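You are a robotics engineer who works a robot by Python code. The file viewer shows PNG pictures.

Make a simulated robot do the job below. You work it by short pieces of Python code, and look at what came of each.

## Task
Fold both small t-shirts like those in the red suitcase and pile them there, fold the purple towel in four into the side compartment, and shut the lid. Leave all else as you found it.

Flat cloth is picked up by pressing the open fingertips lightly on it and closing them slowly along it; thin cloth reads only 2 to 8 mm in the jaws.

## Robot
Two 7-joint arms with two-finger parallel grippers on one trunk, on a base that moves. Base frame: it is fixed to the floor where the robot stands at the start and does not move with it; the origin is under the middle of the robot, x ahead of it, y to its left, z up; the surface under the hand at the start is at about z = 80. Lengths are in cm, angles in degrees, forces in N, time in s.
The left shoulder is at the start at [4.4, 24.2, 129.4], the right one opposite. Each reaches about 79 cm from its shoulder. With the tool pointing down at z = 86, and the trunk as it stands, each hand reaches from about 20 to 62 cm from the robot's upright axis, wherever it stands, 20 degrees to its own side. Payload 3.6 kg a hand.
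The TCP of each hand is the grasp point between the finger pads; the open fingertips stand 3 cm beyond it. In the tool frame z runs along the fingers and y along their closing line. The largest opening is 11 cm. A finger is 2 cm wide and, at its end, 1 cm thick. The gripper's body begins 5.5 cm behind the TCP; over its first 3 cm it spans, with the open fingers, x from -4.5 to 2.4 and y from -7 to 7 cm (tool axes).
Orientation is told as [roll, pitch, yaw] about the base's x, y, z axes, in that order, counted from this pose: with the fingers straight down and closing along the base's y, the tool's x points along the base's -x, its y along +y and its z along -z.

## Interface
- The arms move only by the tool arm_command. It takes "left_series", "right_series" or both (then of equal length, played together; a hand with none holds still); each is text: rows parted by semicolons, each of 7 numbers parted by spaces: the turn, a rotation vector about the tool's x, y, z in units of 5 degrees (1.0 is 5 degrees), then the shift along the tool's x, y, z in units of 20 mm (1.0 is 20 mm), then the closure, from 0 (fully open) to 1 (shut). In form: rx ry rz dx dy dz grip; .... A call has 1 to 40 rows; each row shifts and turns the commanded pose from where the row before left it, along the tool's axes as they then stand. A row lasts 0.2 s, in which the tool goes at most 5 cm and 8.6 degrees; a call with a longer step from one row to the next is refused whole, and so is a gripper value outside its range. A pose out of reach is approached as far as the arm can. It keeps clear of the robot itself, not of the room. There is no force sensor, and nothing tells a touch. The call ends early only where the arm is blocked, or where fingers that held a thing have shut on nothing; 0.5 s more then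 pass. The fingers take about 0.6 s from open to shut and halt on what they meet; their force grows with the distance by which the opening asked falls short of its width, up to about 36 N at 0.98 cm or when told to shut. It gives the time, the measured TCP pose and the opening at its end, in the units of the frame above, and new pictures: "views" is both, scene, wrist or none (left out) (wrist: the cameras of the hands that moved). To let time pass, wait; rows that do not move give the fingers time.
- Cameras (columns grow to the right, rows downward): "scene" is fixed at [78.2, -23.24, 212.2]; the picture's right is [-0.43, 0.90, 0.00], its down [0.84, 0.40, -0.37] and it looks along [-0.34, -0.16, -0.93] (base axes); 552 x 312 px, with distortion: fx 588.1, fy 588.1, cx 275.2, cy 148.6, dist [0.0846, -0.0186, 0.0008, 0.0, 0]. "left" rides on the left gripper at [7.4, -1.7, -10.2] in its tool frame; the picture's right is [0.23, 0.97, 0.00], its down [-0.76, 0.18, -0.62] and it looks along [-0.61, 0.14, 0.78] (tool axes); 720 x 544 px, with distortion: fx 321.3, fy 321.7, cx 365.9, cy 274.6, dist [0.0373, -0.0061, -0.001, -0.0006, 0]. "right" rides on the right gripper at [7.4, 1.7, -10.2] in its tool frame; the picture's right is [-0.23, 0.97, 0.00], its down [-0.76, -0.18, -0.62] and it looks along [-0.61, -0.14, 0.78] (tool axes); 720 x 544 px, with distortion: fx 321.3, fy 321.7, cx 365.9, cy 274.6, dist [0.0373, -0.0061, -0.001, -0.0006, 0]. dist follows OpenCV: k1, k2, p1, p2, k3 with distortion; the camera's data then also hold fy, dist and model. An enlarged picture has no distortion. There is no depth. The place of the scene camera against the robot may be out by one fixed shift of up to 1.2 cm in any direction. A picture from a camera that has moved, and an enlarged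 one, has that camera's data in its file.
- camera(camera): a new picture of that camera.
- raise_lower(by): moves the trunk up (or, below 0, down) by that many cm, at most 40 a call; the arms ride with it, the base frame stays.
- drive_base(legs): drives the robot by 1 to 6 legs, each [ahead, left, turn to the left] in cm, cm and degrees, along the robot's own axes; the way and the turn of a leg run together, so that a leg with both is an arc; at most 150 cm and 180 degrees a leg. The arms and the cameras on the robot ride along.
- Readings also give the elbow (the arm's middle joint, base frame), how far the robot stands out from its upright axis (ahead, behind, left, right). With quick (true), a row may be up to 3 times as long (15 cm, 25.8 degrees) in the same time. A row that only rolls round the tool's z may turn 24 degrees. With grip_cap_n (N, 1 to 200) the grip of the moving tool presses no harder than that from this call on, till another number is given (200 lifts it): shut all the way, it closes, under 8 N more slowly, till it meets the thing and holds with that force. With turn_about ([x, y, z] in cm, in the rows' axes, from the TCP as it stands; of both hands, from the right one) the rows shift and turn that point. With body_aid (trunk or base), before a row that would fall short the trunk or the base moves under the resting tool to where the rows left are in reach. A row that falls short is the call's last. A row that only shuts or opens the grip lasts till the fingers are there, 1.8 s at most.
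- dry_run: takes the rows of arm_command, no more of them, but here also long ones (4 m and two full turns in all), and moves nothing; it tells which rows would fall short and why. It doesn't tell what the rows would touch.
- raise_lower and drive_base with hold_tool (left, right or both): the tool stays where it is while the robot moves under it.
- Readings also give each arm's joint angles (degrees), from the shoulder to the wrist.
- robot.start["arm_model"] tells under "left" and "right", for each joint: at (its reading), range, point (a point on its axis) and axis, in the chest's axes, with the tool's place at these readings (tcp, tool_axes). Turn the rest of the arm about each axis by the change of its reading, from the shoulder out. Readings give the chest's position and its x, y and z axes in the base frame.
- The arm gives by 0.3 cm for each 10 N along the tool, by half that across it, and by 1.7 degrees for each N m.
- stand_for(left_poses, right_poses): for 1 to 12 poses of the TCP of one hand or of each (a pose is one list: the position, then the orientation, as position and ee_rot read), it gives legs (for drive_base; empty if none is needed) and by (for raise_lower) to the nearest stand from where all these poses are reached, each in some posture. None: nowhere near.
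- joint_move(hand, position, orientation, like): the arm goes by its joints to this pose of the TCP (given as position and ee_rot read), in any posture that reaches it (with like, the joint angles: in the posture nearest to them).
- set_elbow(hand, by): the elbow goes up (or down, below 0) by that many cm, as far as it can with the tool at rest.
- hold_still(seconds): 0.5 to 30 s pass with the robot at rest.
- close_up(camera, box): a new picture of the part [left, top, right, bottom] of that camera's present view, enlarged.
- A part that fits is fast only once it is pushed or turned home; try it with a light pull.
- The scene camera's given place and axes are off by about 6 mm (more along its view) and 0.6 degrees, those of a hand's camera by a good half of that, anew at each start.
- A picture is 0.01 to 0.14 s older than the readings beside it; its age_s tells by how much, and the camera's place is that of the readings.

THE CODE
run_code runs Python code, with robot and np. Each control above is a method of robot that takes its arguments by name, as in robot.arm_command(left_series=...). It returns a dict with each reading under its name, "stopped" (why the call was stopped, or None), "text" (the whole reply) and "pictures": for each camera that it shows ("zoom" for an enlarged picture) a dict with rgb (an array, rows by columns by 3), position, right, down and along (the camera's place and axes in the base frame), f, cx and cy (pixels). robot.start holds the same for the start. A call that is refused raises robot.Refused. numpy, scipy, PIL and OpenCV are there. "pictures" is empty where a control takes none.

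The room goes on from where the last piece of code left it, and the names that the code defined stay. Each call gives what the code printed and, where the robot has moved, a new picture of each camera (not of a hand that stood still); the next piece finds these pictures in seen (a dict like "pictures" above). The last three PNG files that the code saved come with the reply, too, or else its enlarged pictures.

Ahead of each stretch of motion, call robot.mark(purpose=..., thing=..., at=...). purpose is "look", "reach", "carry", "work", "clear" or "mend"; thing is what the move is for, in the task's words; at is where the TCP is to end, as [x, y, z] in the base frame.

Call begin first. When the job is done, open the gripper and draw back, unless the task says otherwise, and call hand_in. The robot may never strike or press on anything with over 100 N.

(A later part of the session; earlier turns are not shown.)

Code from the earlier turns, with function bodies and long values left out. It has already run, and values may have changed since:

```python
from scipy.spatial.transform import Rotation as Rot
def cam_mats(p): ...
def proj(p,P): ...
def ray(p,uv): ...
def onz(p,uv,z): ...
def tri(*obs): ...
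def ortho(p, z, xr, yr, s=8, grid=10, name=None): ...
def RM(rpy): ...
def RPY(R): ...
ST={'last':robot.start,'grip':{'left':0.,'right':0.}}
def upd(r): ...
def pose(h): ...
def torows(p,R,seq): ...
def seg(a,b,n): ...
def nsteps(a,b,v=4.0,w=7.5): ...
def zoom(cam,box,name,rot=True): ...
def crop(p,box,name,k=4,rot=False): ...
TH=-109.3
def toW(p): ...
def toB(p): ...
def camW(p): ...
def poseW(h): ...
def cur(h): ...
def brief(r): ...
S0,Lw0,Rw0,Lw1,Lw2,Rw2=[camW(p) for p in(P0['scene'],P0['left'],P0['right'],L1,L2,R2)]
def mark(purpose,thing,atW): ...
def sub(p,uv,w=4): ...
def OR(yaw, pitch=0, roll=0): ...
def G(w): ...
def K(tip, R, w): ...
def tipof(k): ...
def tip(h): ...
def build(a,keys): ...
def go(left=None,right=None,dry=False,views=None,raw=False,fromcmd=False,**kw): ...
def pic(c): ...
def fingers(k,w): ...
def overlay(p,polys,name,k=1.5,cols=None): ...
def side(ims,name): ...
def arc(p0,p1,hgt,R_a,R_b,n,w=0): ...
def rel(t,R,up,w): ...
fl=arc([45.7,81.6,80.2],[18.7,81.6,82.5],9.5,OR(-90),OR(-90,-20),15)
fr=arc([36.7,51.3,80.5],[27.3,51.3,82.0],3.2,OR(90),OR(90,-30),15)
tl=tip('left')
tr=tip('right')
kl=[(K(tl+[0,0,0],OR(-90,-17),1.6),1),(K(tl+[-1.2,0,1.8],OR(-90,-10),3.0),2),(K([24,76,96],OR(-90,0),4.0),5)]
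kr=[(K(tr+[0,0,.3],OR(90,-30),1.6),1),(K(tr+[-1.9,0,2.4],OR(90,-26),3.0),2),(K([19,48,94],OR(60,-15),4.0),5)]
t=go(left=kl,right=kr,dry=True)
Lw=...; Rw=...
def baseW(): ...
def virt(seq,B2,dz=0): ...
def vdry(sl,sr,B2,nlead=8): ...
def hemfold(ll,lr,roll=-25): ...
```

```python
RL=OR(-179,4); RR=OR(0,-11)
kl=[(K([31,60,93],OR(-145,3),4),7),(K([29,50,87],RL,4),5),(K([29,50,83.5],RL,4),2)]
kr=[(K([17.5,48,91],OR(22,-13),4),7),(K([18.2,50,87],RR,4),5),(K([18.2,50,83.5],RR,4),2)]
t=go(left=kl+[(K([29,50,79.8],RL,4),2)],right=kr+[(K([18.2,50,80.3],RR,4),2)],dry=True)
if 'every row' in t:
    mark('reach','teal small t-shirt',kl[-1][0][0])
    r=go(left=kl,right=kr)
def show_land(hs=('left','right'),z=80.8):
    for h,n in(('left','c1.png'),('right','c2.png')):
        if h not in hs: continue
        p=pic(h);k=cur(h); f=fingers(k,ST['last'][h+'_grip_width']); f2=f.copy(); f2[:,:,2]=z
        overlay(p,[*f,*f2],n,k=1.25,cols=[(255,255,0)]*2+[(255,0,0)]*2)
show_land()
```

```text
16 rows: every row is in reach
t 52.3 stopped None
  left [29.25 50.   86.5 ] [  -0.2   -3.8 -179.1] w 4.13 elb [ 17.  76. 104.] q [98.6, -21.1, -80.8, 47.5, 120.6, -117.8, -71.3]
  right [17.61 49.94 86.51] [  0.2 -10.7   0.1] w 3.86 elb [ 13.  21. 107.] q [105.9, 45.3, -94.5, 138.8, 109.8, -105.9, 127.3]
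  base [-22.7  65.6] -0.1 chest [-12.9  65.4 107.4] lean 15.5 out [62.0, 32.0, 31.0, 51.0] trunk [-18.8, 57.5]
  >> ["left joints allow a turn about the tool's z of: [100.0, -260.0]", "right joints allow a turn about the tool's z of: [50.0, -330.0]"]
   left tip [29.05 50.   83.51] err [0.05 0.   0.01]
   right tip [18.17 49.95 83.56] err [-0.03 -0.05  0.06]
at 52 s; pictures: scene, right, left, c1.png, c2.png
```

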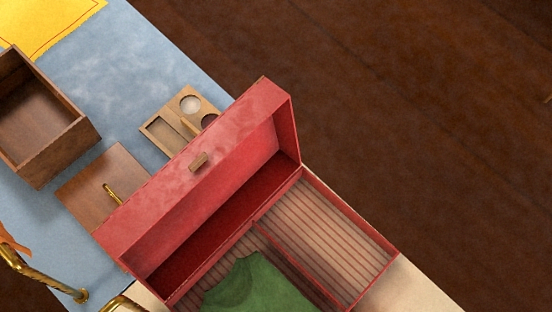

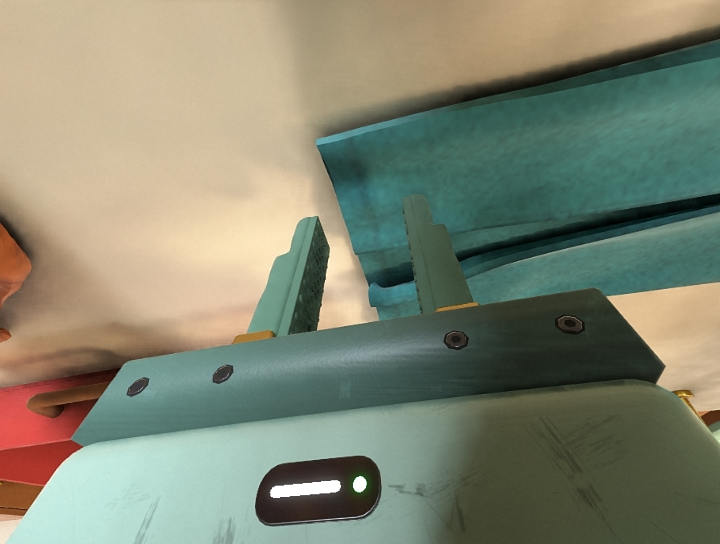

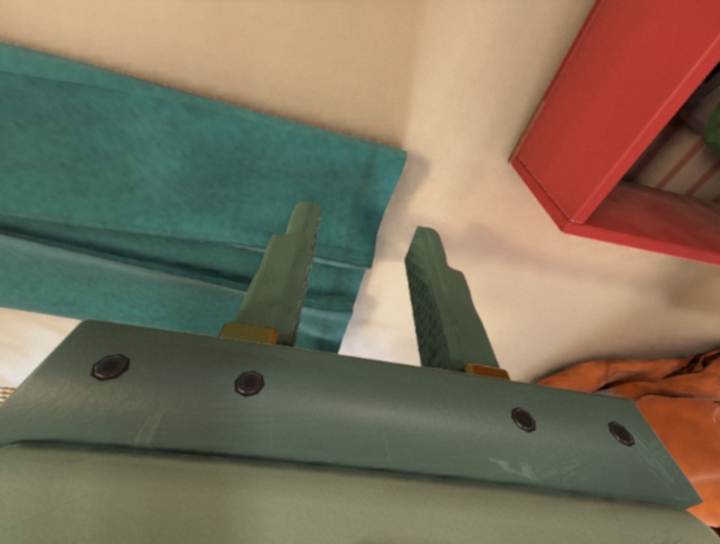

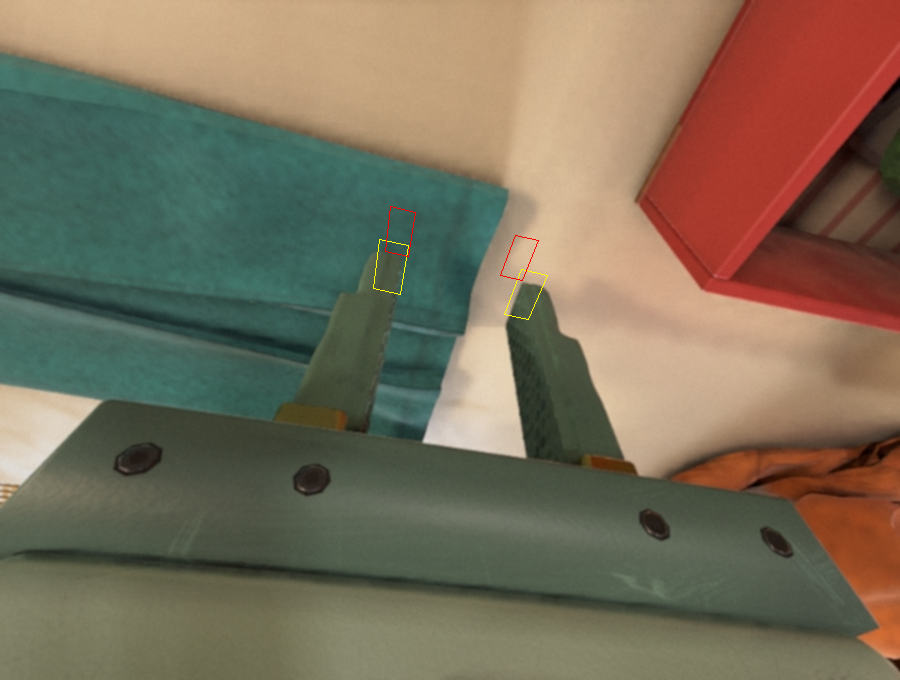

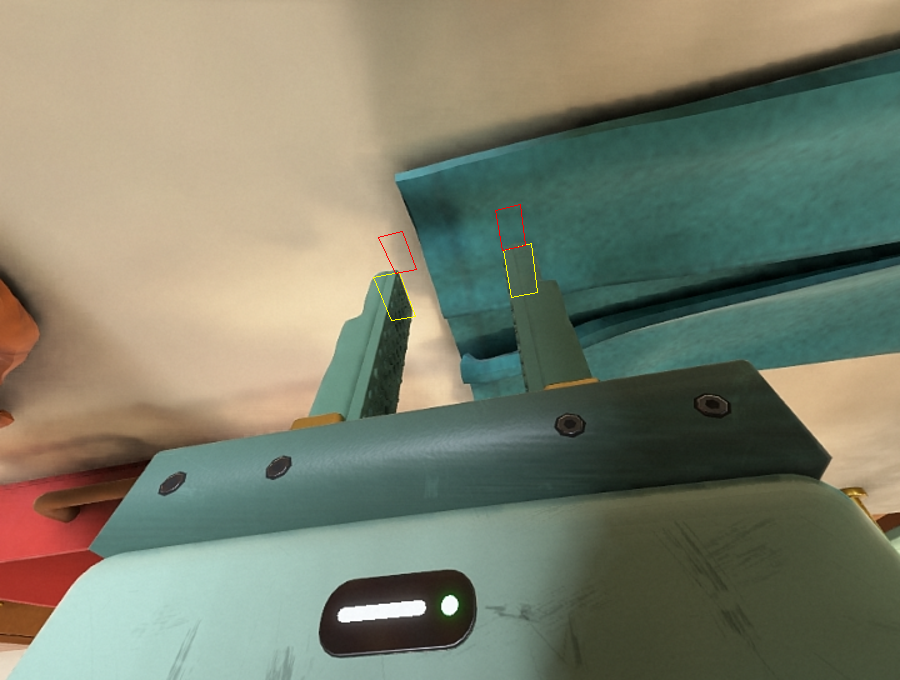

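```python
zl,zr=79.9,80.35
kl=[(K([29,49.95,81.2],RL,4),1),(K([29,49.95,zl],RL,4),2),(K([29,51.8,zl],RL,0),8),(K([29,51.8,zl],RL,0),1)]
kr=[(K([18.2,49.75,81.5],RR,4),1),(K([18.2,49.75,zr],RR,4),2),(K([18.2,51.6,zr],RR,0),8),(K([18.2,51.6,zr],RR,0),1)]
mark('reach','teal small t-shirt',kl[-1][0][0])
r=go(left=kl,right=kr)
```

```text
t 54.9 stopped None
  left [29.05 51.74 83.2 ] [   0.2   -3.7 -179.2] w 0.64 elb [ 18.  78. 102.] q [94.3, -16.5, -82.1, 53.9, 116.4, -114.6, -71.5]
  right [17.66 51.6  83.61] [  0.1 -11.5   0.1] w 0.64 elb [ 14.  23. 105.] q [101.6, 41.2, -97.0, 137.0, 102.8, -105.2, 129.9]
  base [-22.7  65.6] -0.1 chest [-13.   65.4 107.4] lean 15.4 out [62.0, 32.0, 31.0, 49.0] trunk [-18.8, 57.5]
  >> ["left joints allow a turn about the tool's z of: [100.0, -260.0]", "right joints allow a turn about the tool's z of: [40.0, -320.0]"]
   left tip [28.86 51.73 80.21] err [-0.14 -0.07  0.31]
   right tip [18.26 51.6  80.67] err [0.06 0.   0.32]
at 55 s; pictures: scene, right, left
```

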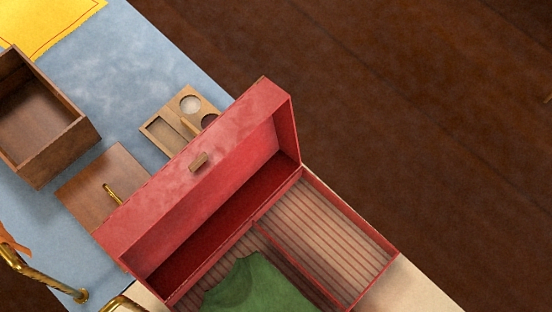

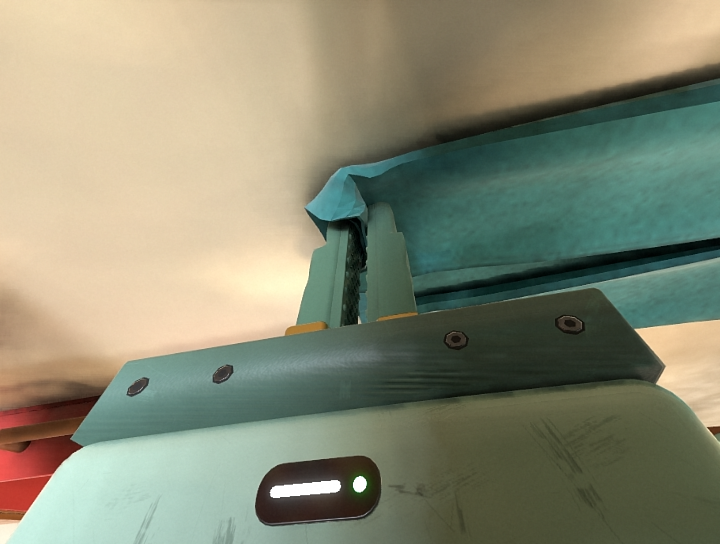

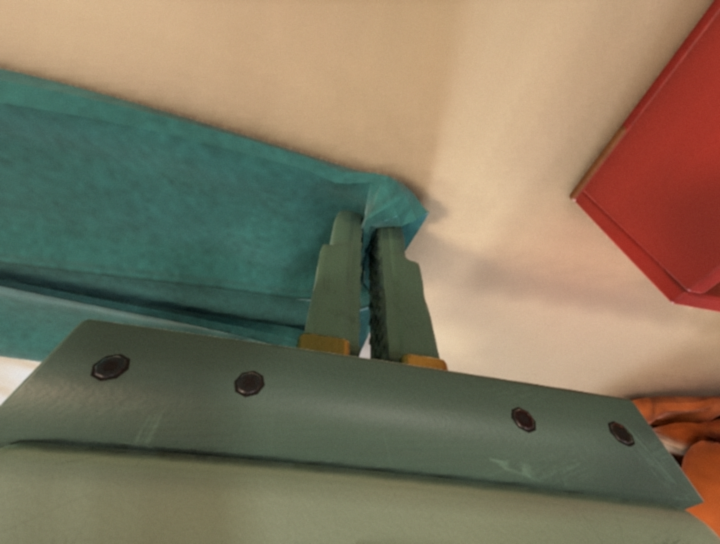

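```python
def quarter(p0,p1,Ra,Rb,n,up=True,w=0):
    p0=np.array(p0,float);p1=np.array(p1,float);rv=Rot.from_matrix(Ra.T@Rb).as_rotvec();out=[]
    for k in range(1,n+1):
        t=k/n;a=t*np.pi/2
        s,h=((1-np.cos(a)),np.sin(a)) if up else (np.sin(a),1-np.cos(a))
        p=p0+(p1-p0)*np.array([s,s,h]); out.append(K(p,Ra@Rot.from_rotvec(rv*t).as_matrix(),w))
    return out
sl=quarter([29,51.8,80.3],[29,62,92.5],RL,RL,7); sr=quarter([18.2,51.6,80.7],[18.2,61.8,92.7],RR,RR,7)
t=go(left=sl,right=sr,raw=True,dry=True)
el=quarter([29,81,92.5],[29,89,83.2],RL,OR(-179,4,-20),7,False); er=quarter([18.2,81,92.7],[18.2,89,83.4],RR,OR(0,-11,-20),7,False)
for B2 in[(-22.7,84.6,0),(-22.7,86.6,0)]: vdry(el,er,B2)
if 'every row' in t:
    mark('work','teal small t-shirt',[29,89,86])
    r=go(left=sl,right=sr,raw=True)
```

```text
7 rows: every row is in reach
(-22.7, 84.6, 0) 14 rows: every row is in reach
(-22.7, 86.6, 0) 14 rows: every row is in reach
t 56.8 stopped None
  left [29.33 62.02 95.2 ] [  -0.4   -4.5 -178.9] w 0.34 elb [ 20.  88. 109.] q [108.0, 3.4, -79.8, 77.3, 140.2, -127.9, -58.0]
  right [17.7  61.83 95.32] [  0.  -10.5   0.1] w 0.29 elb [ 18.  33. 116.] q [121.9, 19.9, -90.6, 123.9, 129.3, -106.8, 137.4]
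  base [-22.7  65.6] -0.1 chest [-12.9  65.4 107.4] lean 15.5 out [62.0, 32.0, 30.0, 38.0] trunk [-18.8, 57.5]
  >> ["left joints allow a turn about the tool's z of: [140.0, -260.0]", "right joints allow a turn about the tool's z of: [80.0, -350.0]"]
   left tip [29.09 62.04 92.21] err [ 0.09  0.04 -0.29]
   right tip [18.24 61.84 92.37] err [ 0.04  0.04 -0.33]
at 57 s; pictures: scene, right, left
```

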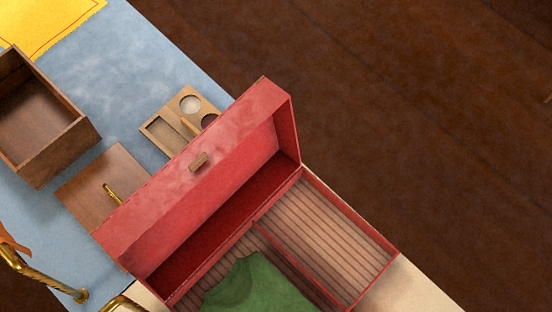

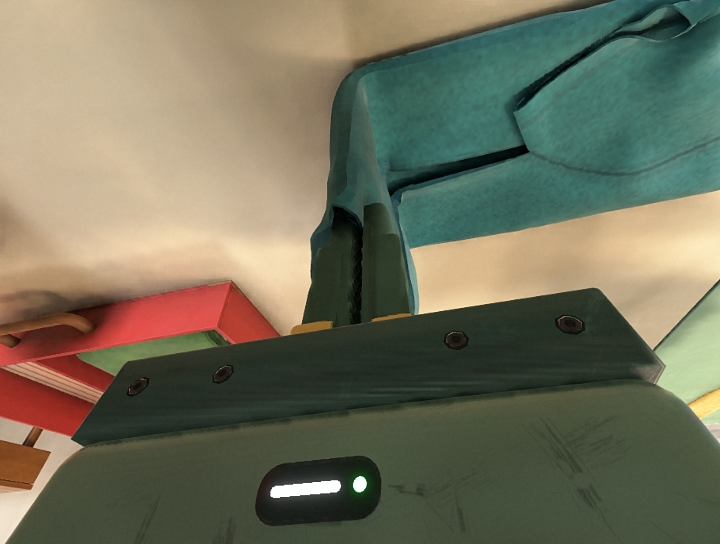

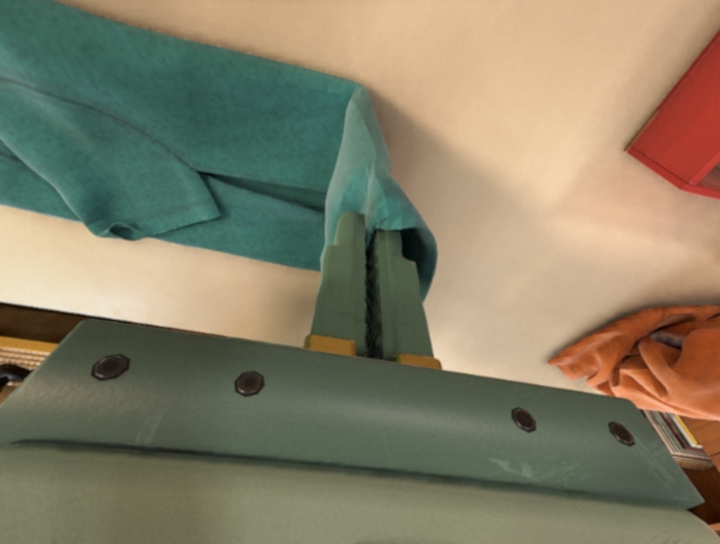

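```python
r=upd(robot.drive_base(legs=[[0,19,0]])); brief(r); print(tip('left'),tip('right'))
Lw=pic('left');Rw=pic('right')
side([ortho(Lw,81,(0,50),(55,105),10,grid=5),ortho(Rw,81,(0,50),(55,105),10,grid=5)],'o1.png')
```

```text
t 58.8 stopped None
  left [29.36 80.89 95.18] [  -0.4   -4.2 -178.9] w 0.34 elb [ 20. 107. 109.] q [108.0, 3.6, -79.7, 77.8, 139.9, -127.7, -57.9]
  right [17.81 80.68 95.28] [  0.  -10.5   0.1] w 0.29 elb [ 18.  52. 116.] q [121.9, 19.9, -90.7, 123.9, 129.3, -106.8, 137.4]
  base [-22.6  84.5] -0.2 chest [-12.8  84.2 107.4] lean 15.5 out [62.0, 32.0, 30.0, 38.0] trunk [-18.7, 57.6]
[29.14441187 80.90812616 92.18812948] [18.35179188 80.67986969 92.33023528]
at 59 s; pictures: scene, right, left, o1.png
```

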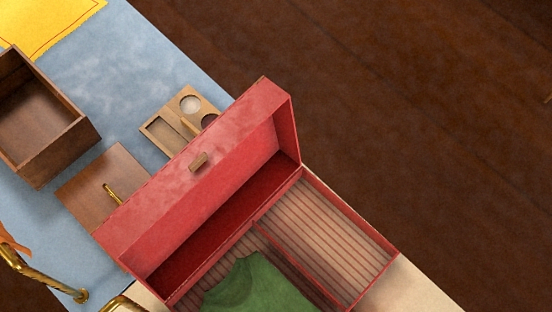

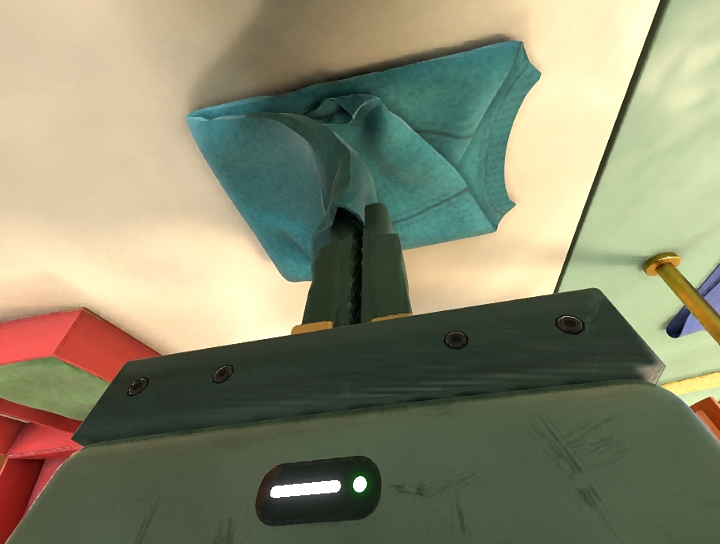

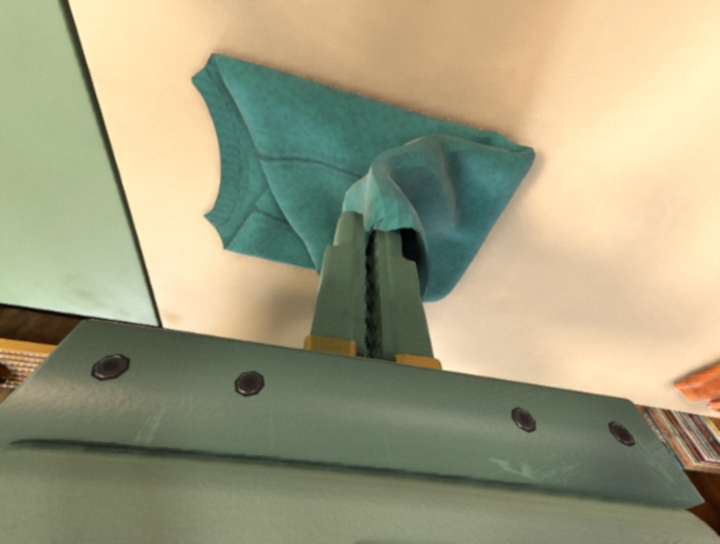

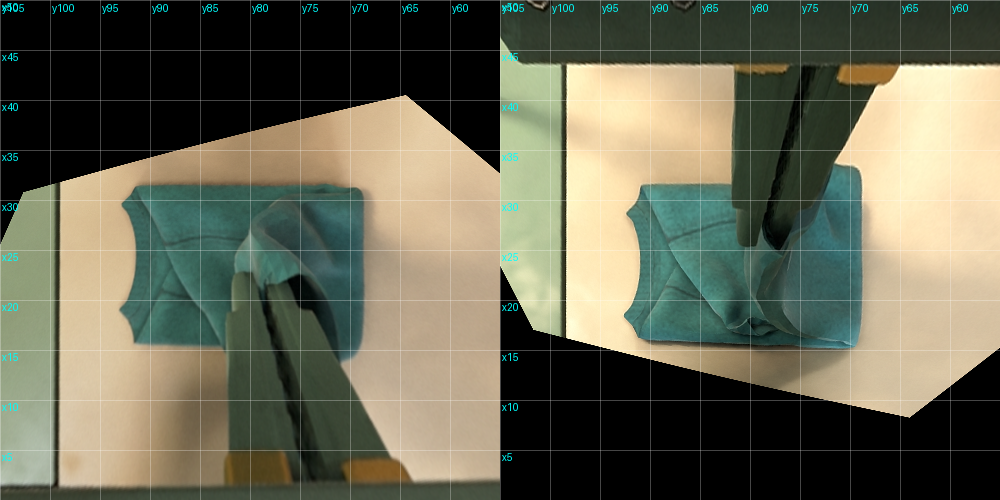

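```python
el=quarter(tip('left'),[29,88.3,83.0],RL,OR(-179,4,-22),7,False); er=quarter(tip('right'),[18.2,88.2,83.2],RR,OR(0,-11,-22),7,False)
t=go(left=el,right=er,raw=True,dry=True)
if 'every row' in t:
    r=go(left=el,right=er,raw=True)
    Lw=pic('left');Rw=pic('right')
    side([ortho(Lw,82,(5,45),(60,100),13,grid=5),ortho(Rw,82,(5,45),(60,100),13,grid=5)],'o1.png')
```

```text
7 rows: every row is in reach
t 61.5 stopped None
  left [29.18 89.49 85.76] [ 21.8  -4.2 179.4] w 0.34 elb [ 16. 120.  96.] q [79.7, 27.0, -62.1, 99.8, 117.4, -109.5, -78.5]
  right [17.53 89.42 85.92] [-22.5 -10.4   4.2] w 0.29 elb [ 18.  70. 113.] q [119.8, -12.8, -107.5, 97.1, 133.9, -112.8, 141.0]
  base [-22.6  84.4] -0.1 chest [-12.8  84.3 107.4] lean 15.5 out [62.0, 32.0, 43.0, 30.0] trunk [-18.7, 57.6]
  >> ["left joints allow a turn about the tool's z of: [120.0, -300.0]", "right joints allow a turn about the tool's z of: [50.0, -340.0]"]
   left tip [28.97 88.38 82.98] err [-0.03  0.08 -0.02]
   right tip [18.11 88.31 83.19] err [-0.09  0.11 -0.01]
at 62 s; pictures: scene, right, left, o1.png
```

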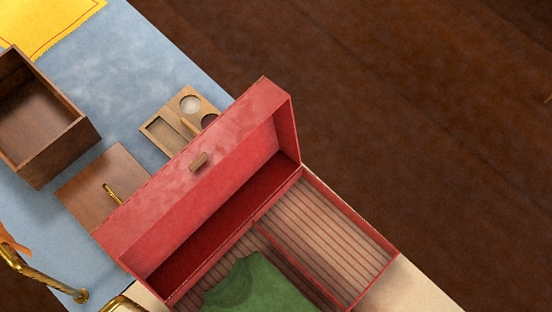

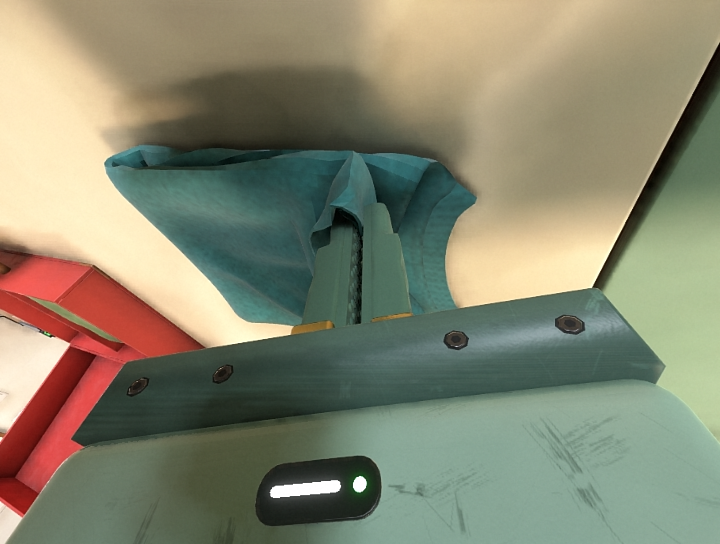

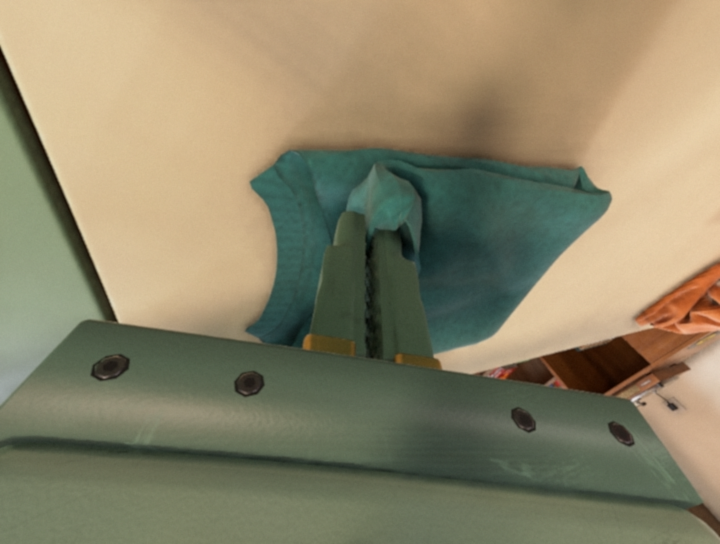

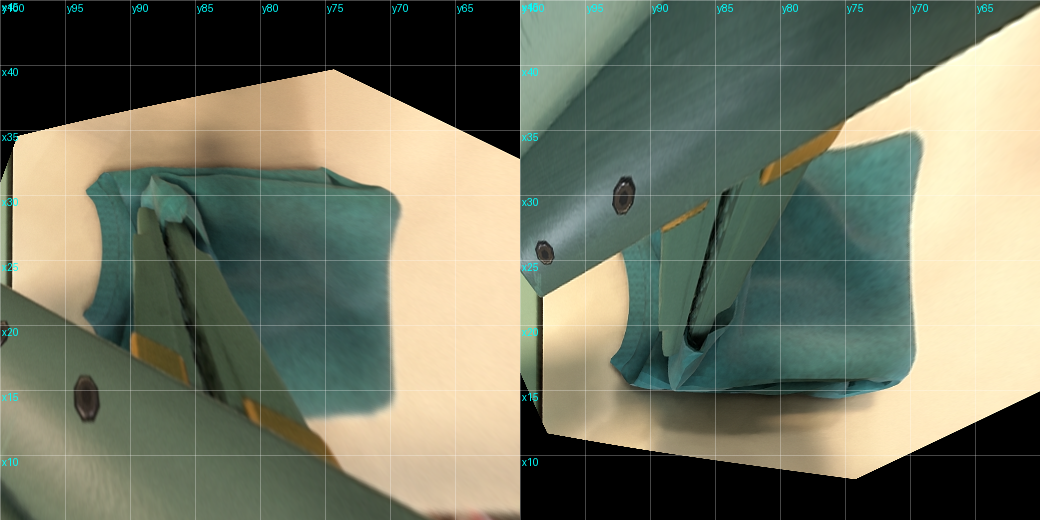

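```python
Rl=OR(-179,4,-22);Rr=OR(0,-11,-22)
kl=[(K([29,89.2,83.0],Rl,0),1),(K([29,89.2,83.0],Rl,2.4),1),(K([29,93.2,83.6],OR(-179,4,-14),2.6),3),(K([29.5,92,90],OR(-179,4,-8),4),2),(K([30,86,94],RL,5),3)]
kr=[(K([18.2,89.1,83.2],Rr,0),1),(K([18.2,89.1,83.2],Rr,2.4),1),(K([18.2,93.1,83.8],OR(0,-11,-14),2.6),3),(K([17.8,92,90],OR(0,-11,-8),4),2),(K([17.5,86,94],RR,5),3)]
t=go(left=kl,right=kr,dry=True)
if 'every row' in t:
    mark('clear','teal small t-shirt',kl[-1][0][0])
    r=go(left=kl,right=kr)
    Lw=pic('left');Rw=pic('right')
    side([ortho(Lw,82,(5,45),(60,100),13,grid=5),ortho(Rw,82,(5,45),(60,100),13,grid=5)],'o1.png')
```

```text
10 rows: every row is in reach
t 68.8 stopped None
  left [30.14 86.02 97.03] [   0.2   -3.8 -178.9] w 4.99 elb [ 20. 112. 110.] q [110.3, 12.2, -79.7, 83.7, 143.4, -128.6, -59.4]
  right [16.93 85.97 97.01] [  0.1 -11.    0.1] w 4.99 elb [ 18.  58. 117.] q [124.9, 10.0, -89.4, 116.7, 132.1, -106.5, 140.2]
  base [-22.6  84.4] -0.1 chest [-12.8  84.3 107.4] lean 15.5 out [63.0, 32.0, 34.0, 33.0] trunk [-18.7, 57.6]
  >> ["left joints allow a turn about the tool's z of: [140.0, -270.0]", "right joints allow a turn about the tool's z of: [80.0, -350.0]"]
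   left tip [29.95 86.   94.04] err [-0.05  0.    0.04]
   right tip [17.5  85.97 94.07] err [ 0.   -0.03  0.07]
at 69 s; pictures: scene, right, left, o1.png
```

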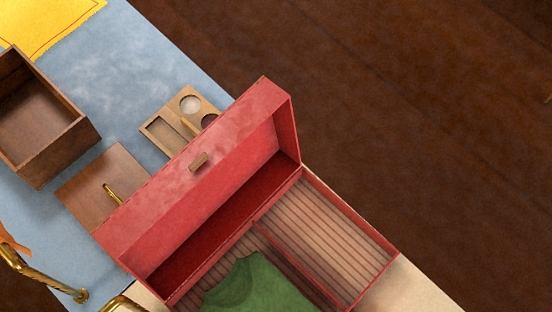

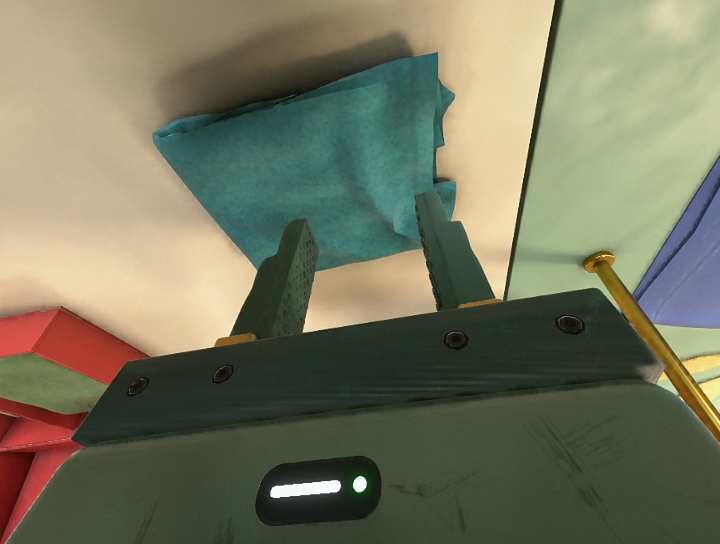

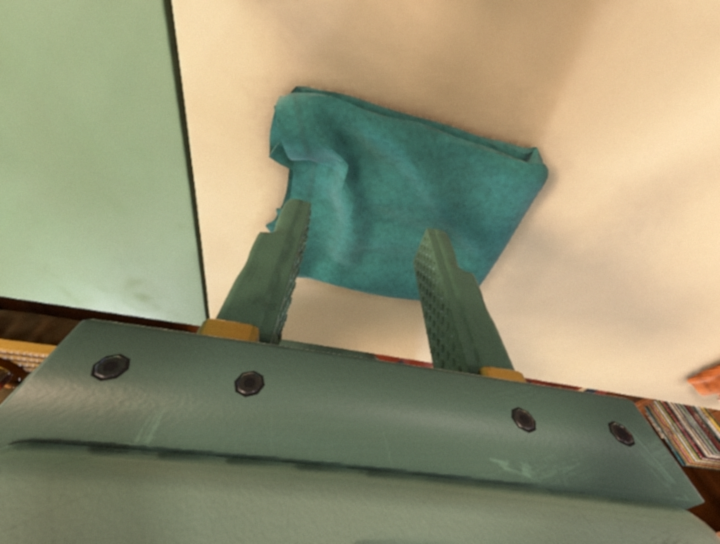

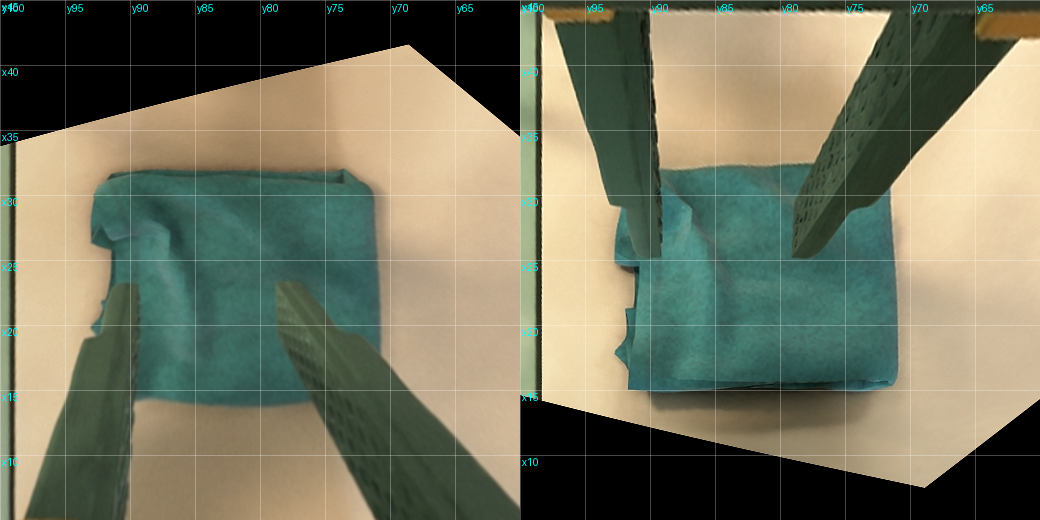

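```python
crop(Lw1,(130,0,350,200),'c1.png',k=5); crop(Rw0,(290,100,590,340),'c2.png',k=4); crop(S0,(80,60,410,312),'c3.png',k=4)
```

```text
at 69 s; pictures: c1.png, c2.png, c3.png
```

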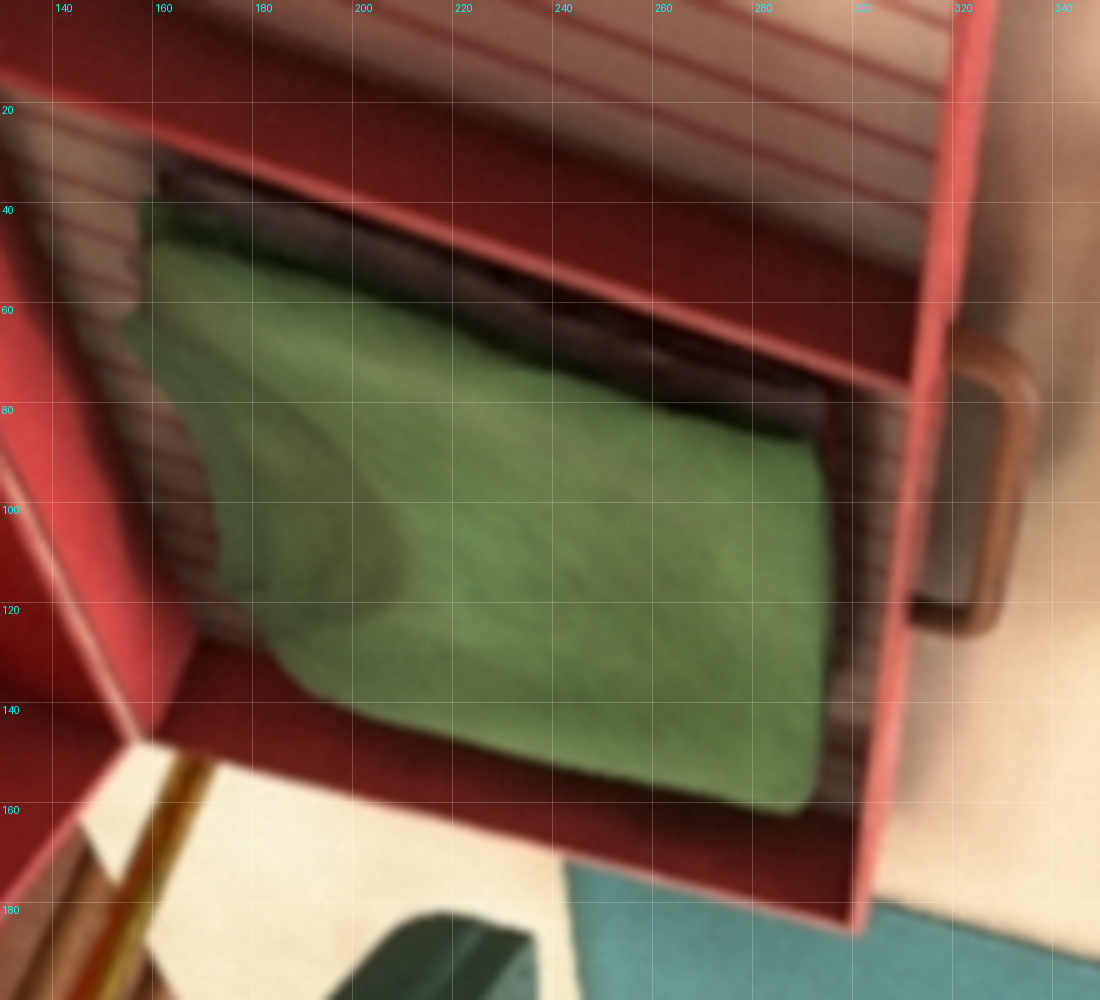

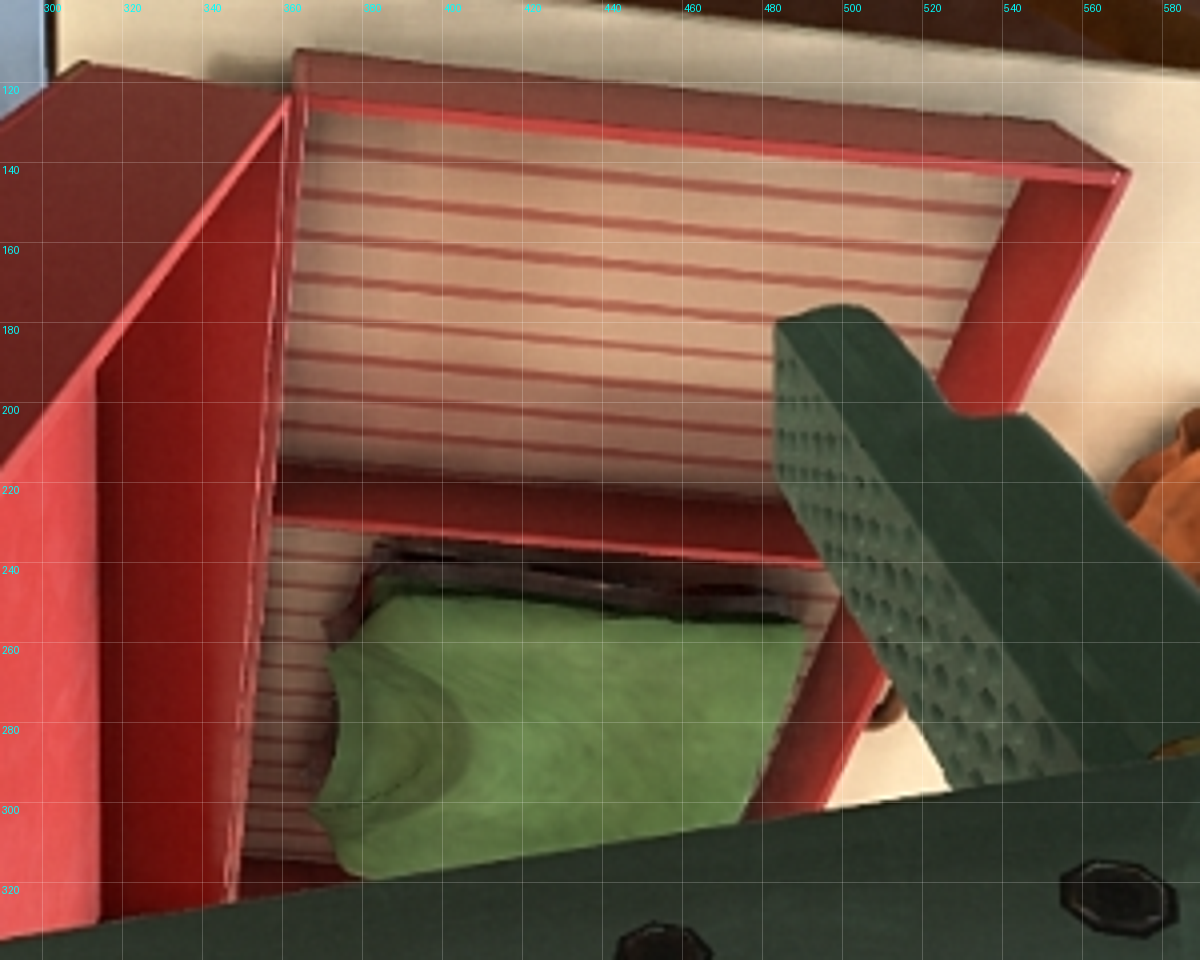

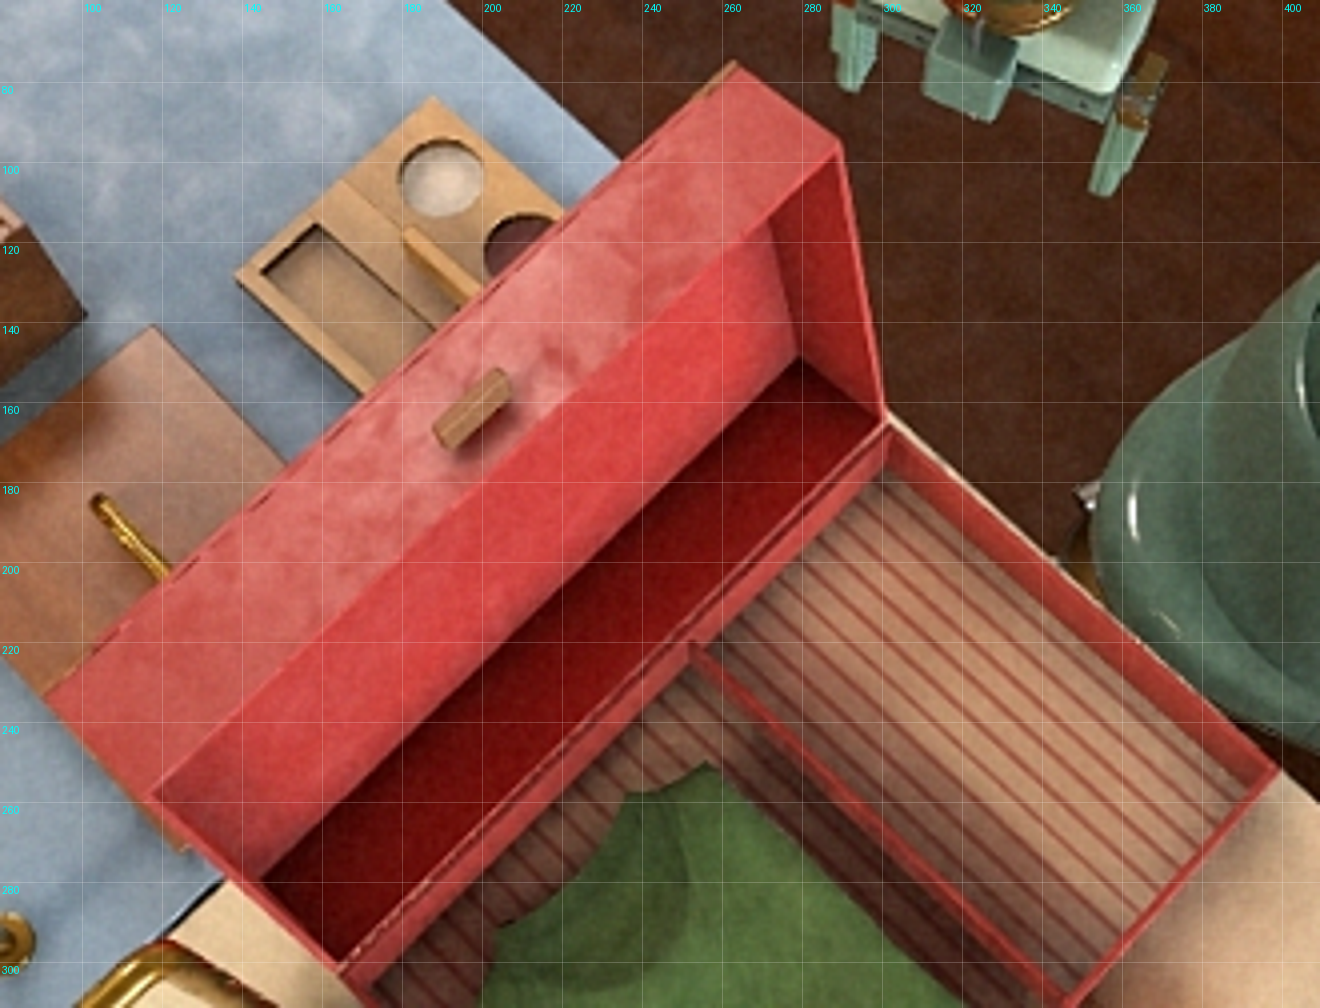

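```python
np.set_printoptions(precision=2,suppress=True)
print('neck R',tri((Lw1,(153.5,64)),(Rw0,(371.5,263)),(Lw0,(86,188))))
print('neck L',tri((Lw1,(173,117)),(Rw0,(367,302))),tri((Lw1,(173,117)),(Rw0,(367,302)),(Lw0,(82,236))))
print('fold R',tri((Lw1,(293,89)),(Rw0,(490,256))))
print('rim near front',tri((Rw0,(572,142.5)),(Lw0,(307,130))))
print('rim near back',tri((Rw0,(363,123)),(S0,(301,165))))
print('rim far back',tri((Lw1,(157,148)),(Lw2,(317,220)),(Lw0,(41,264))))
print('rim far front',tri((Lw1,(302,186)),(Lw2,(271,130))))
print('divider back',tri((Rw0,(358,229)),(Lw0,(57,131))))
print('divider front',tri((Lw1,(312,77.5)),(Lw0,(259,228))))
print('lid rim top near',tri((Rw0,(279,231)),(S0,(289,96))))
print('lid outer top near',tri((Rw0,(182,215)),(S0,(264,76))))
print('lid rim top far',tri((Lw2,(307,333)),(S0,(116,258)),(Lw1,(60,271))))
print('lid outer bottom near',onz(Rw0,(311,115),85))
print('scene check', onz(S0,[(399,251.5),(301,165),(251,221),(164,302)],87))
```

```text
neck R (array([56.82, 27.12, 83.31]), [0.14, 0.34, 0.43])
neck L (array([56.53, 37.07, 83.35]), [0.27, 0.27]) (array([56.53, 37.16, 83.51]), [0.12, 0.43, 0.35])
fold R (array([35.37, 22.99, 83.18]), [0.08, 0.08])
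rim near front (array([32.28,  1.3 , 85.09]), [0.71, 0.71])
rim near back (array([62.04,  2.58, 86.51]), [1.19, 1.19])
rim far back (array([60.2 , 43.98, 86.82]), [0.39, 0.4, 0.15])
rim far front (array([31.88, 43.24, 86.92]), [0.46, 0.46])
divider back (array([60.07, 19.06, 84.82]), [0.23, 0.23])
divider front (array([32.35, 18.32, 85.34]), [0.14, 0.14])
lid rim top near (array([ 67.14,   2.68, 113.61]), [0.93, 0.93])
lid outer top near (array([ 73.86,   2.79, 112.39]), [1.02, 1.02])
lid rim top far (array([ 66.72,  44.86, 114.33]), [0.21, 0.74, 0.86])
lid outer bottom near [67.84  2.23 85.  ]
scene check [[34.64  2.78 87.  ]
 [63.03  3.18 87.  ]
 [61.85 20.27 87.  ]
 [62.49 44.76 87.  ]]
at 69 s; pictures: none, as the robot has not moved
```

```python
kl=[(K([28.8,73,89],RL,4.4),4),(K([28.6,72.3,85],RL,4.4),2)]
kr=[(K([18.2,73,89],RR,4.4),4),(K([18.4,72.3,85],RR,4.4),2)]
t=go(left=kl+[(K([28.6,72.3,80],RL,4),2)],right=kr+[(K([18.4,72.3,80.3],RR,4),2)],dry=True)
if 'every row' in t:
    mark('reach','teal small t-shirt',kl[-1][0][0])
    r=go(left=kl,right=kr); show_land(z=81.5)
```

```text
8 rows: every row is in reach
t 70.5 stopped None
  left [28.84 72.26 88.01] [  -0.2   -4.  -178.9] w 4.38 elb [ 19.  99. 104.] q [100.1, -12.4, -81.5, 61.0, 125.4, -120.0, -64.7]
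  right [17.81 72.3  87.9 ] [ -0.1 -10.6   0.1] w 4.38 elb [ 15.  43. 108.] q [109.3, 37.2, -94.5, 135.8, 113.9, -106.6, 132.5]
  base [-22.6  84.4] -0.1 chest [-12.8  84.3 107.4] lean 15.5 out [62.0, 32.0, 31.0, 47.0] trunk [-18.7, 57.6]
  >> ["left joints allow a turn about the tool's z of: [130.0, -260.0]", "right joints allow a turn about the tool's z of: [40.0, -330.0]"]
   left tip [28.63 72.27 85.02] err [ 0.03 -0.03  0.02]
   right tip [18.37 72.3  84.95] err [-0.03 -0.   -0.05]
at 71 s; pictures: scene, right, left, c1.png, c2.png
```

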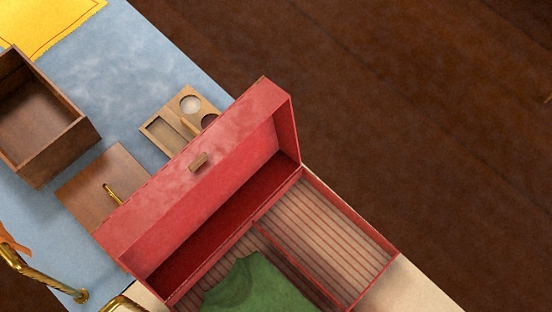

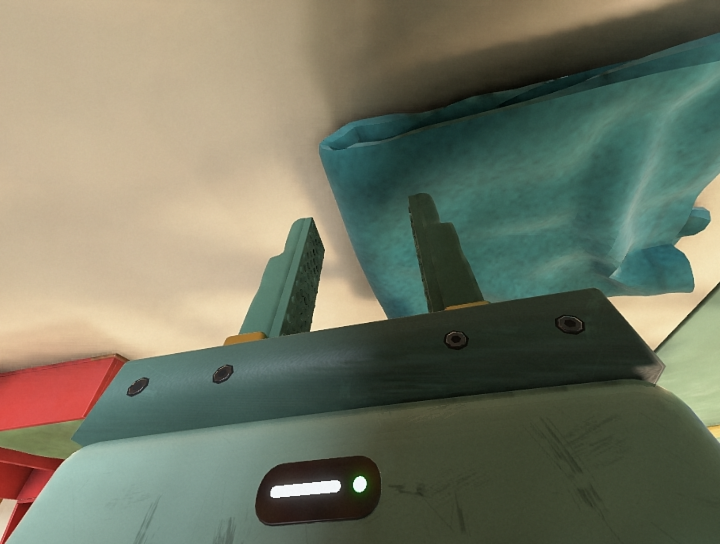

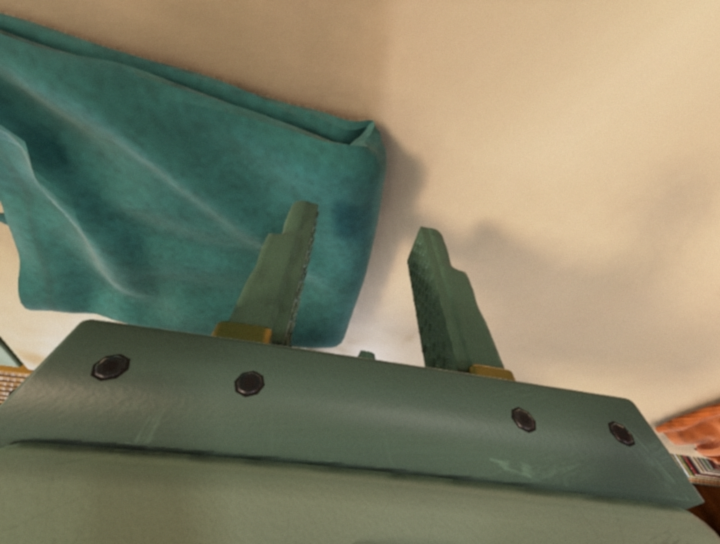

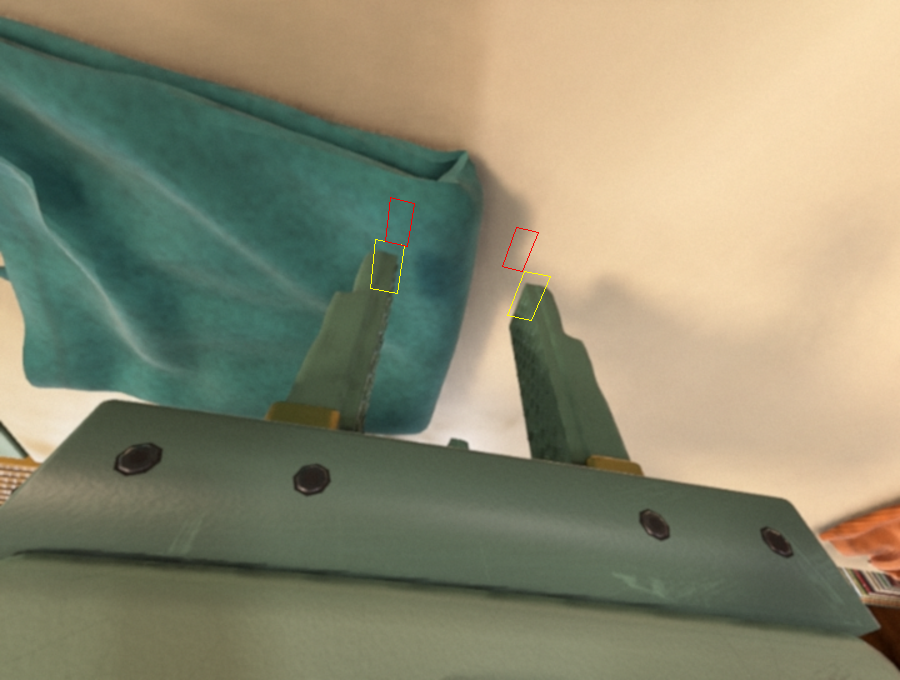

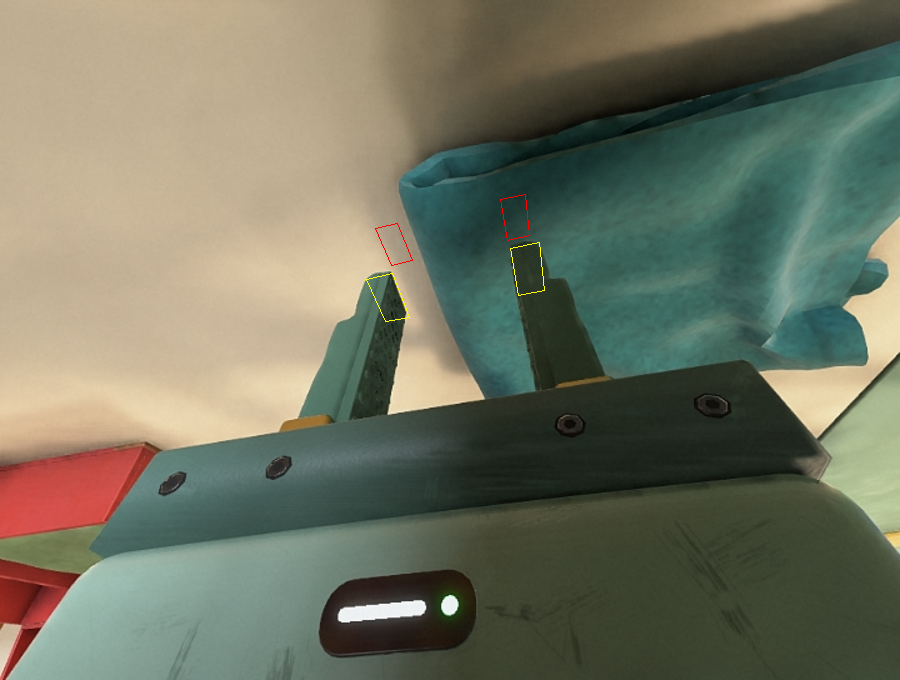

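```python
zl,zr=80.0,80.45
kl=[(K([28.5,72.9,82],RL,4.4),2),(K([28.5,72.9,zl],RL,4.4),2),(K([28.5,74.7,zl],RL,0),8),(K([28.5,74.7,zl],RL,0),1)]
kr=[(K([18.4,72.4,82],RR,4.4),2),(K([18.4,72.4,zr],RR,4.4),2),(K([18.4,74.3,zr],RR,0),8),(K([18.4,74.3,zr],RR,0),1)]
mark('reach','teal small t-shirt',kl[-1][0][0])
r=go(left=kl,right=kr)
def pairK(c,yaw,pitch,half=5.05,w=0,RLl=None,RRl=None):
    RLl=RL if RLl is None else RLl; RRl=RR if RRl is None else RRl
    Rp=Rot.from_euler('y',pitch,degrees=True).as_matrix()@Rot.from_euler('z',yaw,degrees=True).as_matrix()
    c=np.array(c,float)
    return K(c+Rp@[half,0,0]+[0,0,-.15],Rp@RLl,w),K(c+Rp@[-half,0,0]+[0,0,.15],Rp@RRl,w)
def pairpath(keys,**kw):
    # keys: (x,y,z,yaw,pitch,n)
    sl=[];sr=[]
    for a,b in zip(keys[:-1],keys[1:]):
        for k in range(1,b[5]+1):
            v=np.array(a[:5],float)+(np.array(b[:5],float)-np.array(a[:5],float))*k/b[5]
            l,r_=pairK(v[:3],v[3],v[4],**kw); sl.append(l);sr.append(r_)
    return sl,sr
sl,sr=pairpath([(23.45,74.5,80.4,0,0,0),(23.45,76,86,0,0,3),(23.45,80,103,0,0,7),(28,84.4,114,90,-20,16)])
go(left=sl,right=sr,raw=True,dry=True,fromcmd=True)
```

```text
t 73.3 stopped None
  left [28.52 74.46 83.59] [   0.2   -3.8 -179.4] w 0.67 elb [ 19. 101. 101.] q [94.3, -7.3, -82.7, 67.6, 118.8, -116.0, -66.5]
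  right [17.78 74.25 83.99] [  0.1 -11.6  -0.5] w 0.75 elb [ 17.  46. 106.] q [103.7, 32.6, -97.8, 133.4, 104.7, -105.2, 135.5]
  base [-22.6  84.4] -0.1 chest [-13.   84.3 107.4] lean 15.4 out [62.0, 32.0, 30.0, 45.0] trunk [-18.7, 57.6]
  >> ["left joints allow a turn about the tool's z of: [120.0, -270.0]", "right joints allow a turn about the tool's z of: [40.0, -330.0]"]
   left tip [28.32 74.45 80.6 ] err [-0.18 -0.25  0.6 ]
   right tip [18.38 74.25 81.05] err [-0.02 -0.05  0.6 ]
26 rows: every row is in reach
at 73 s; pictures: scene, right, left
```

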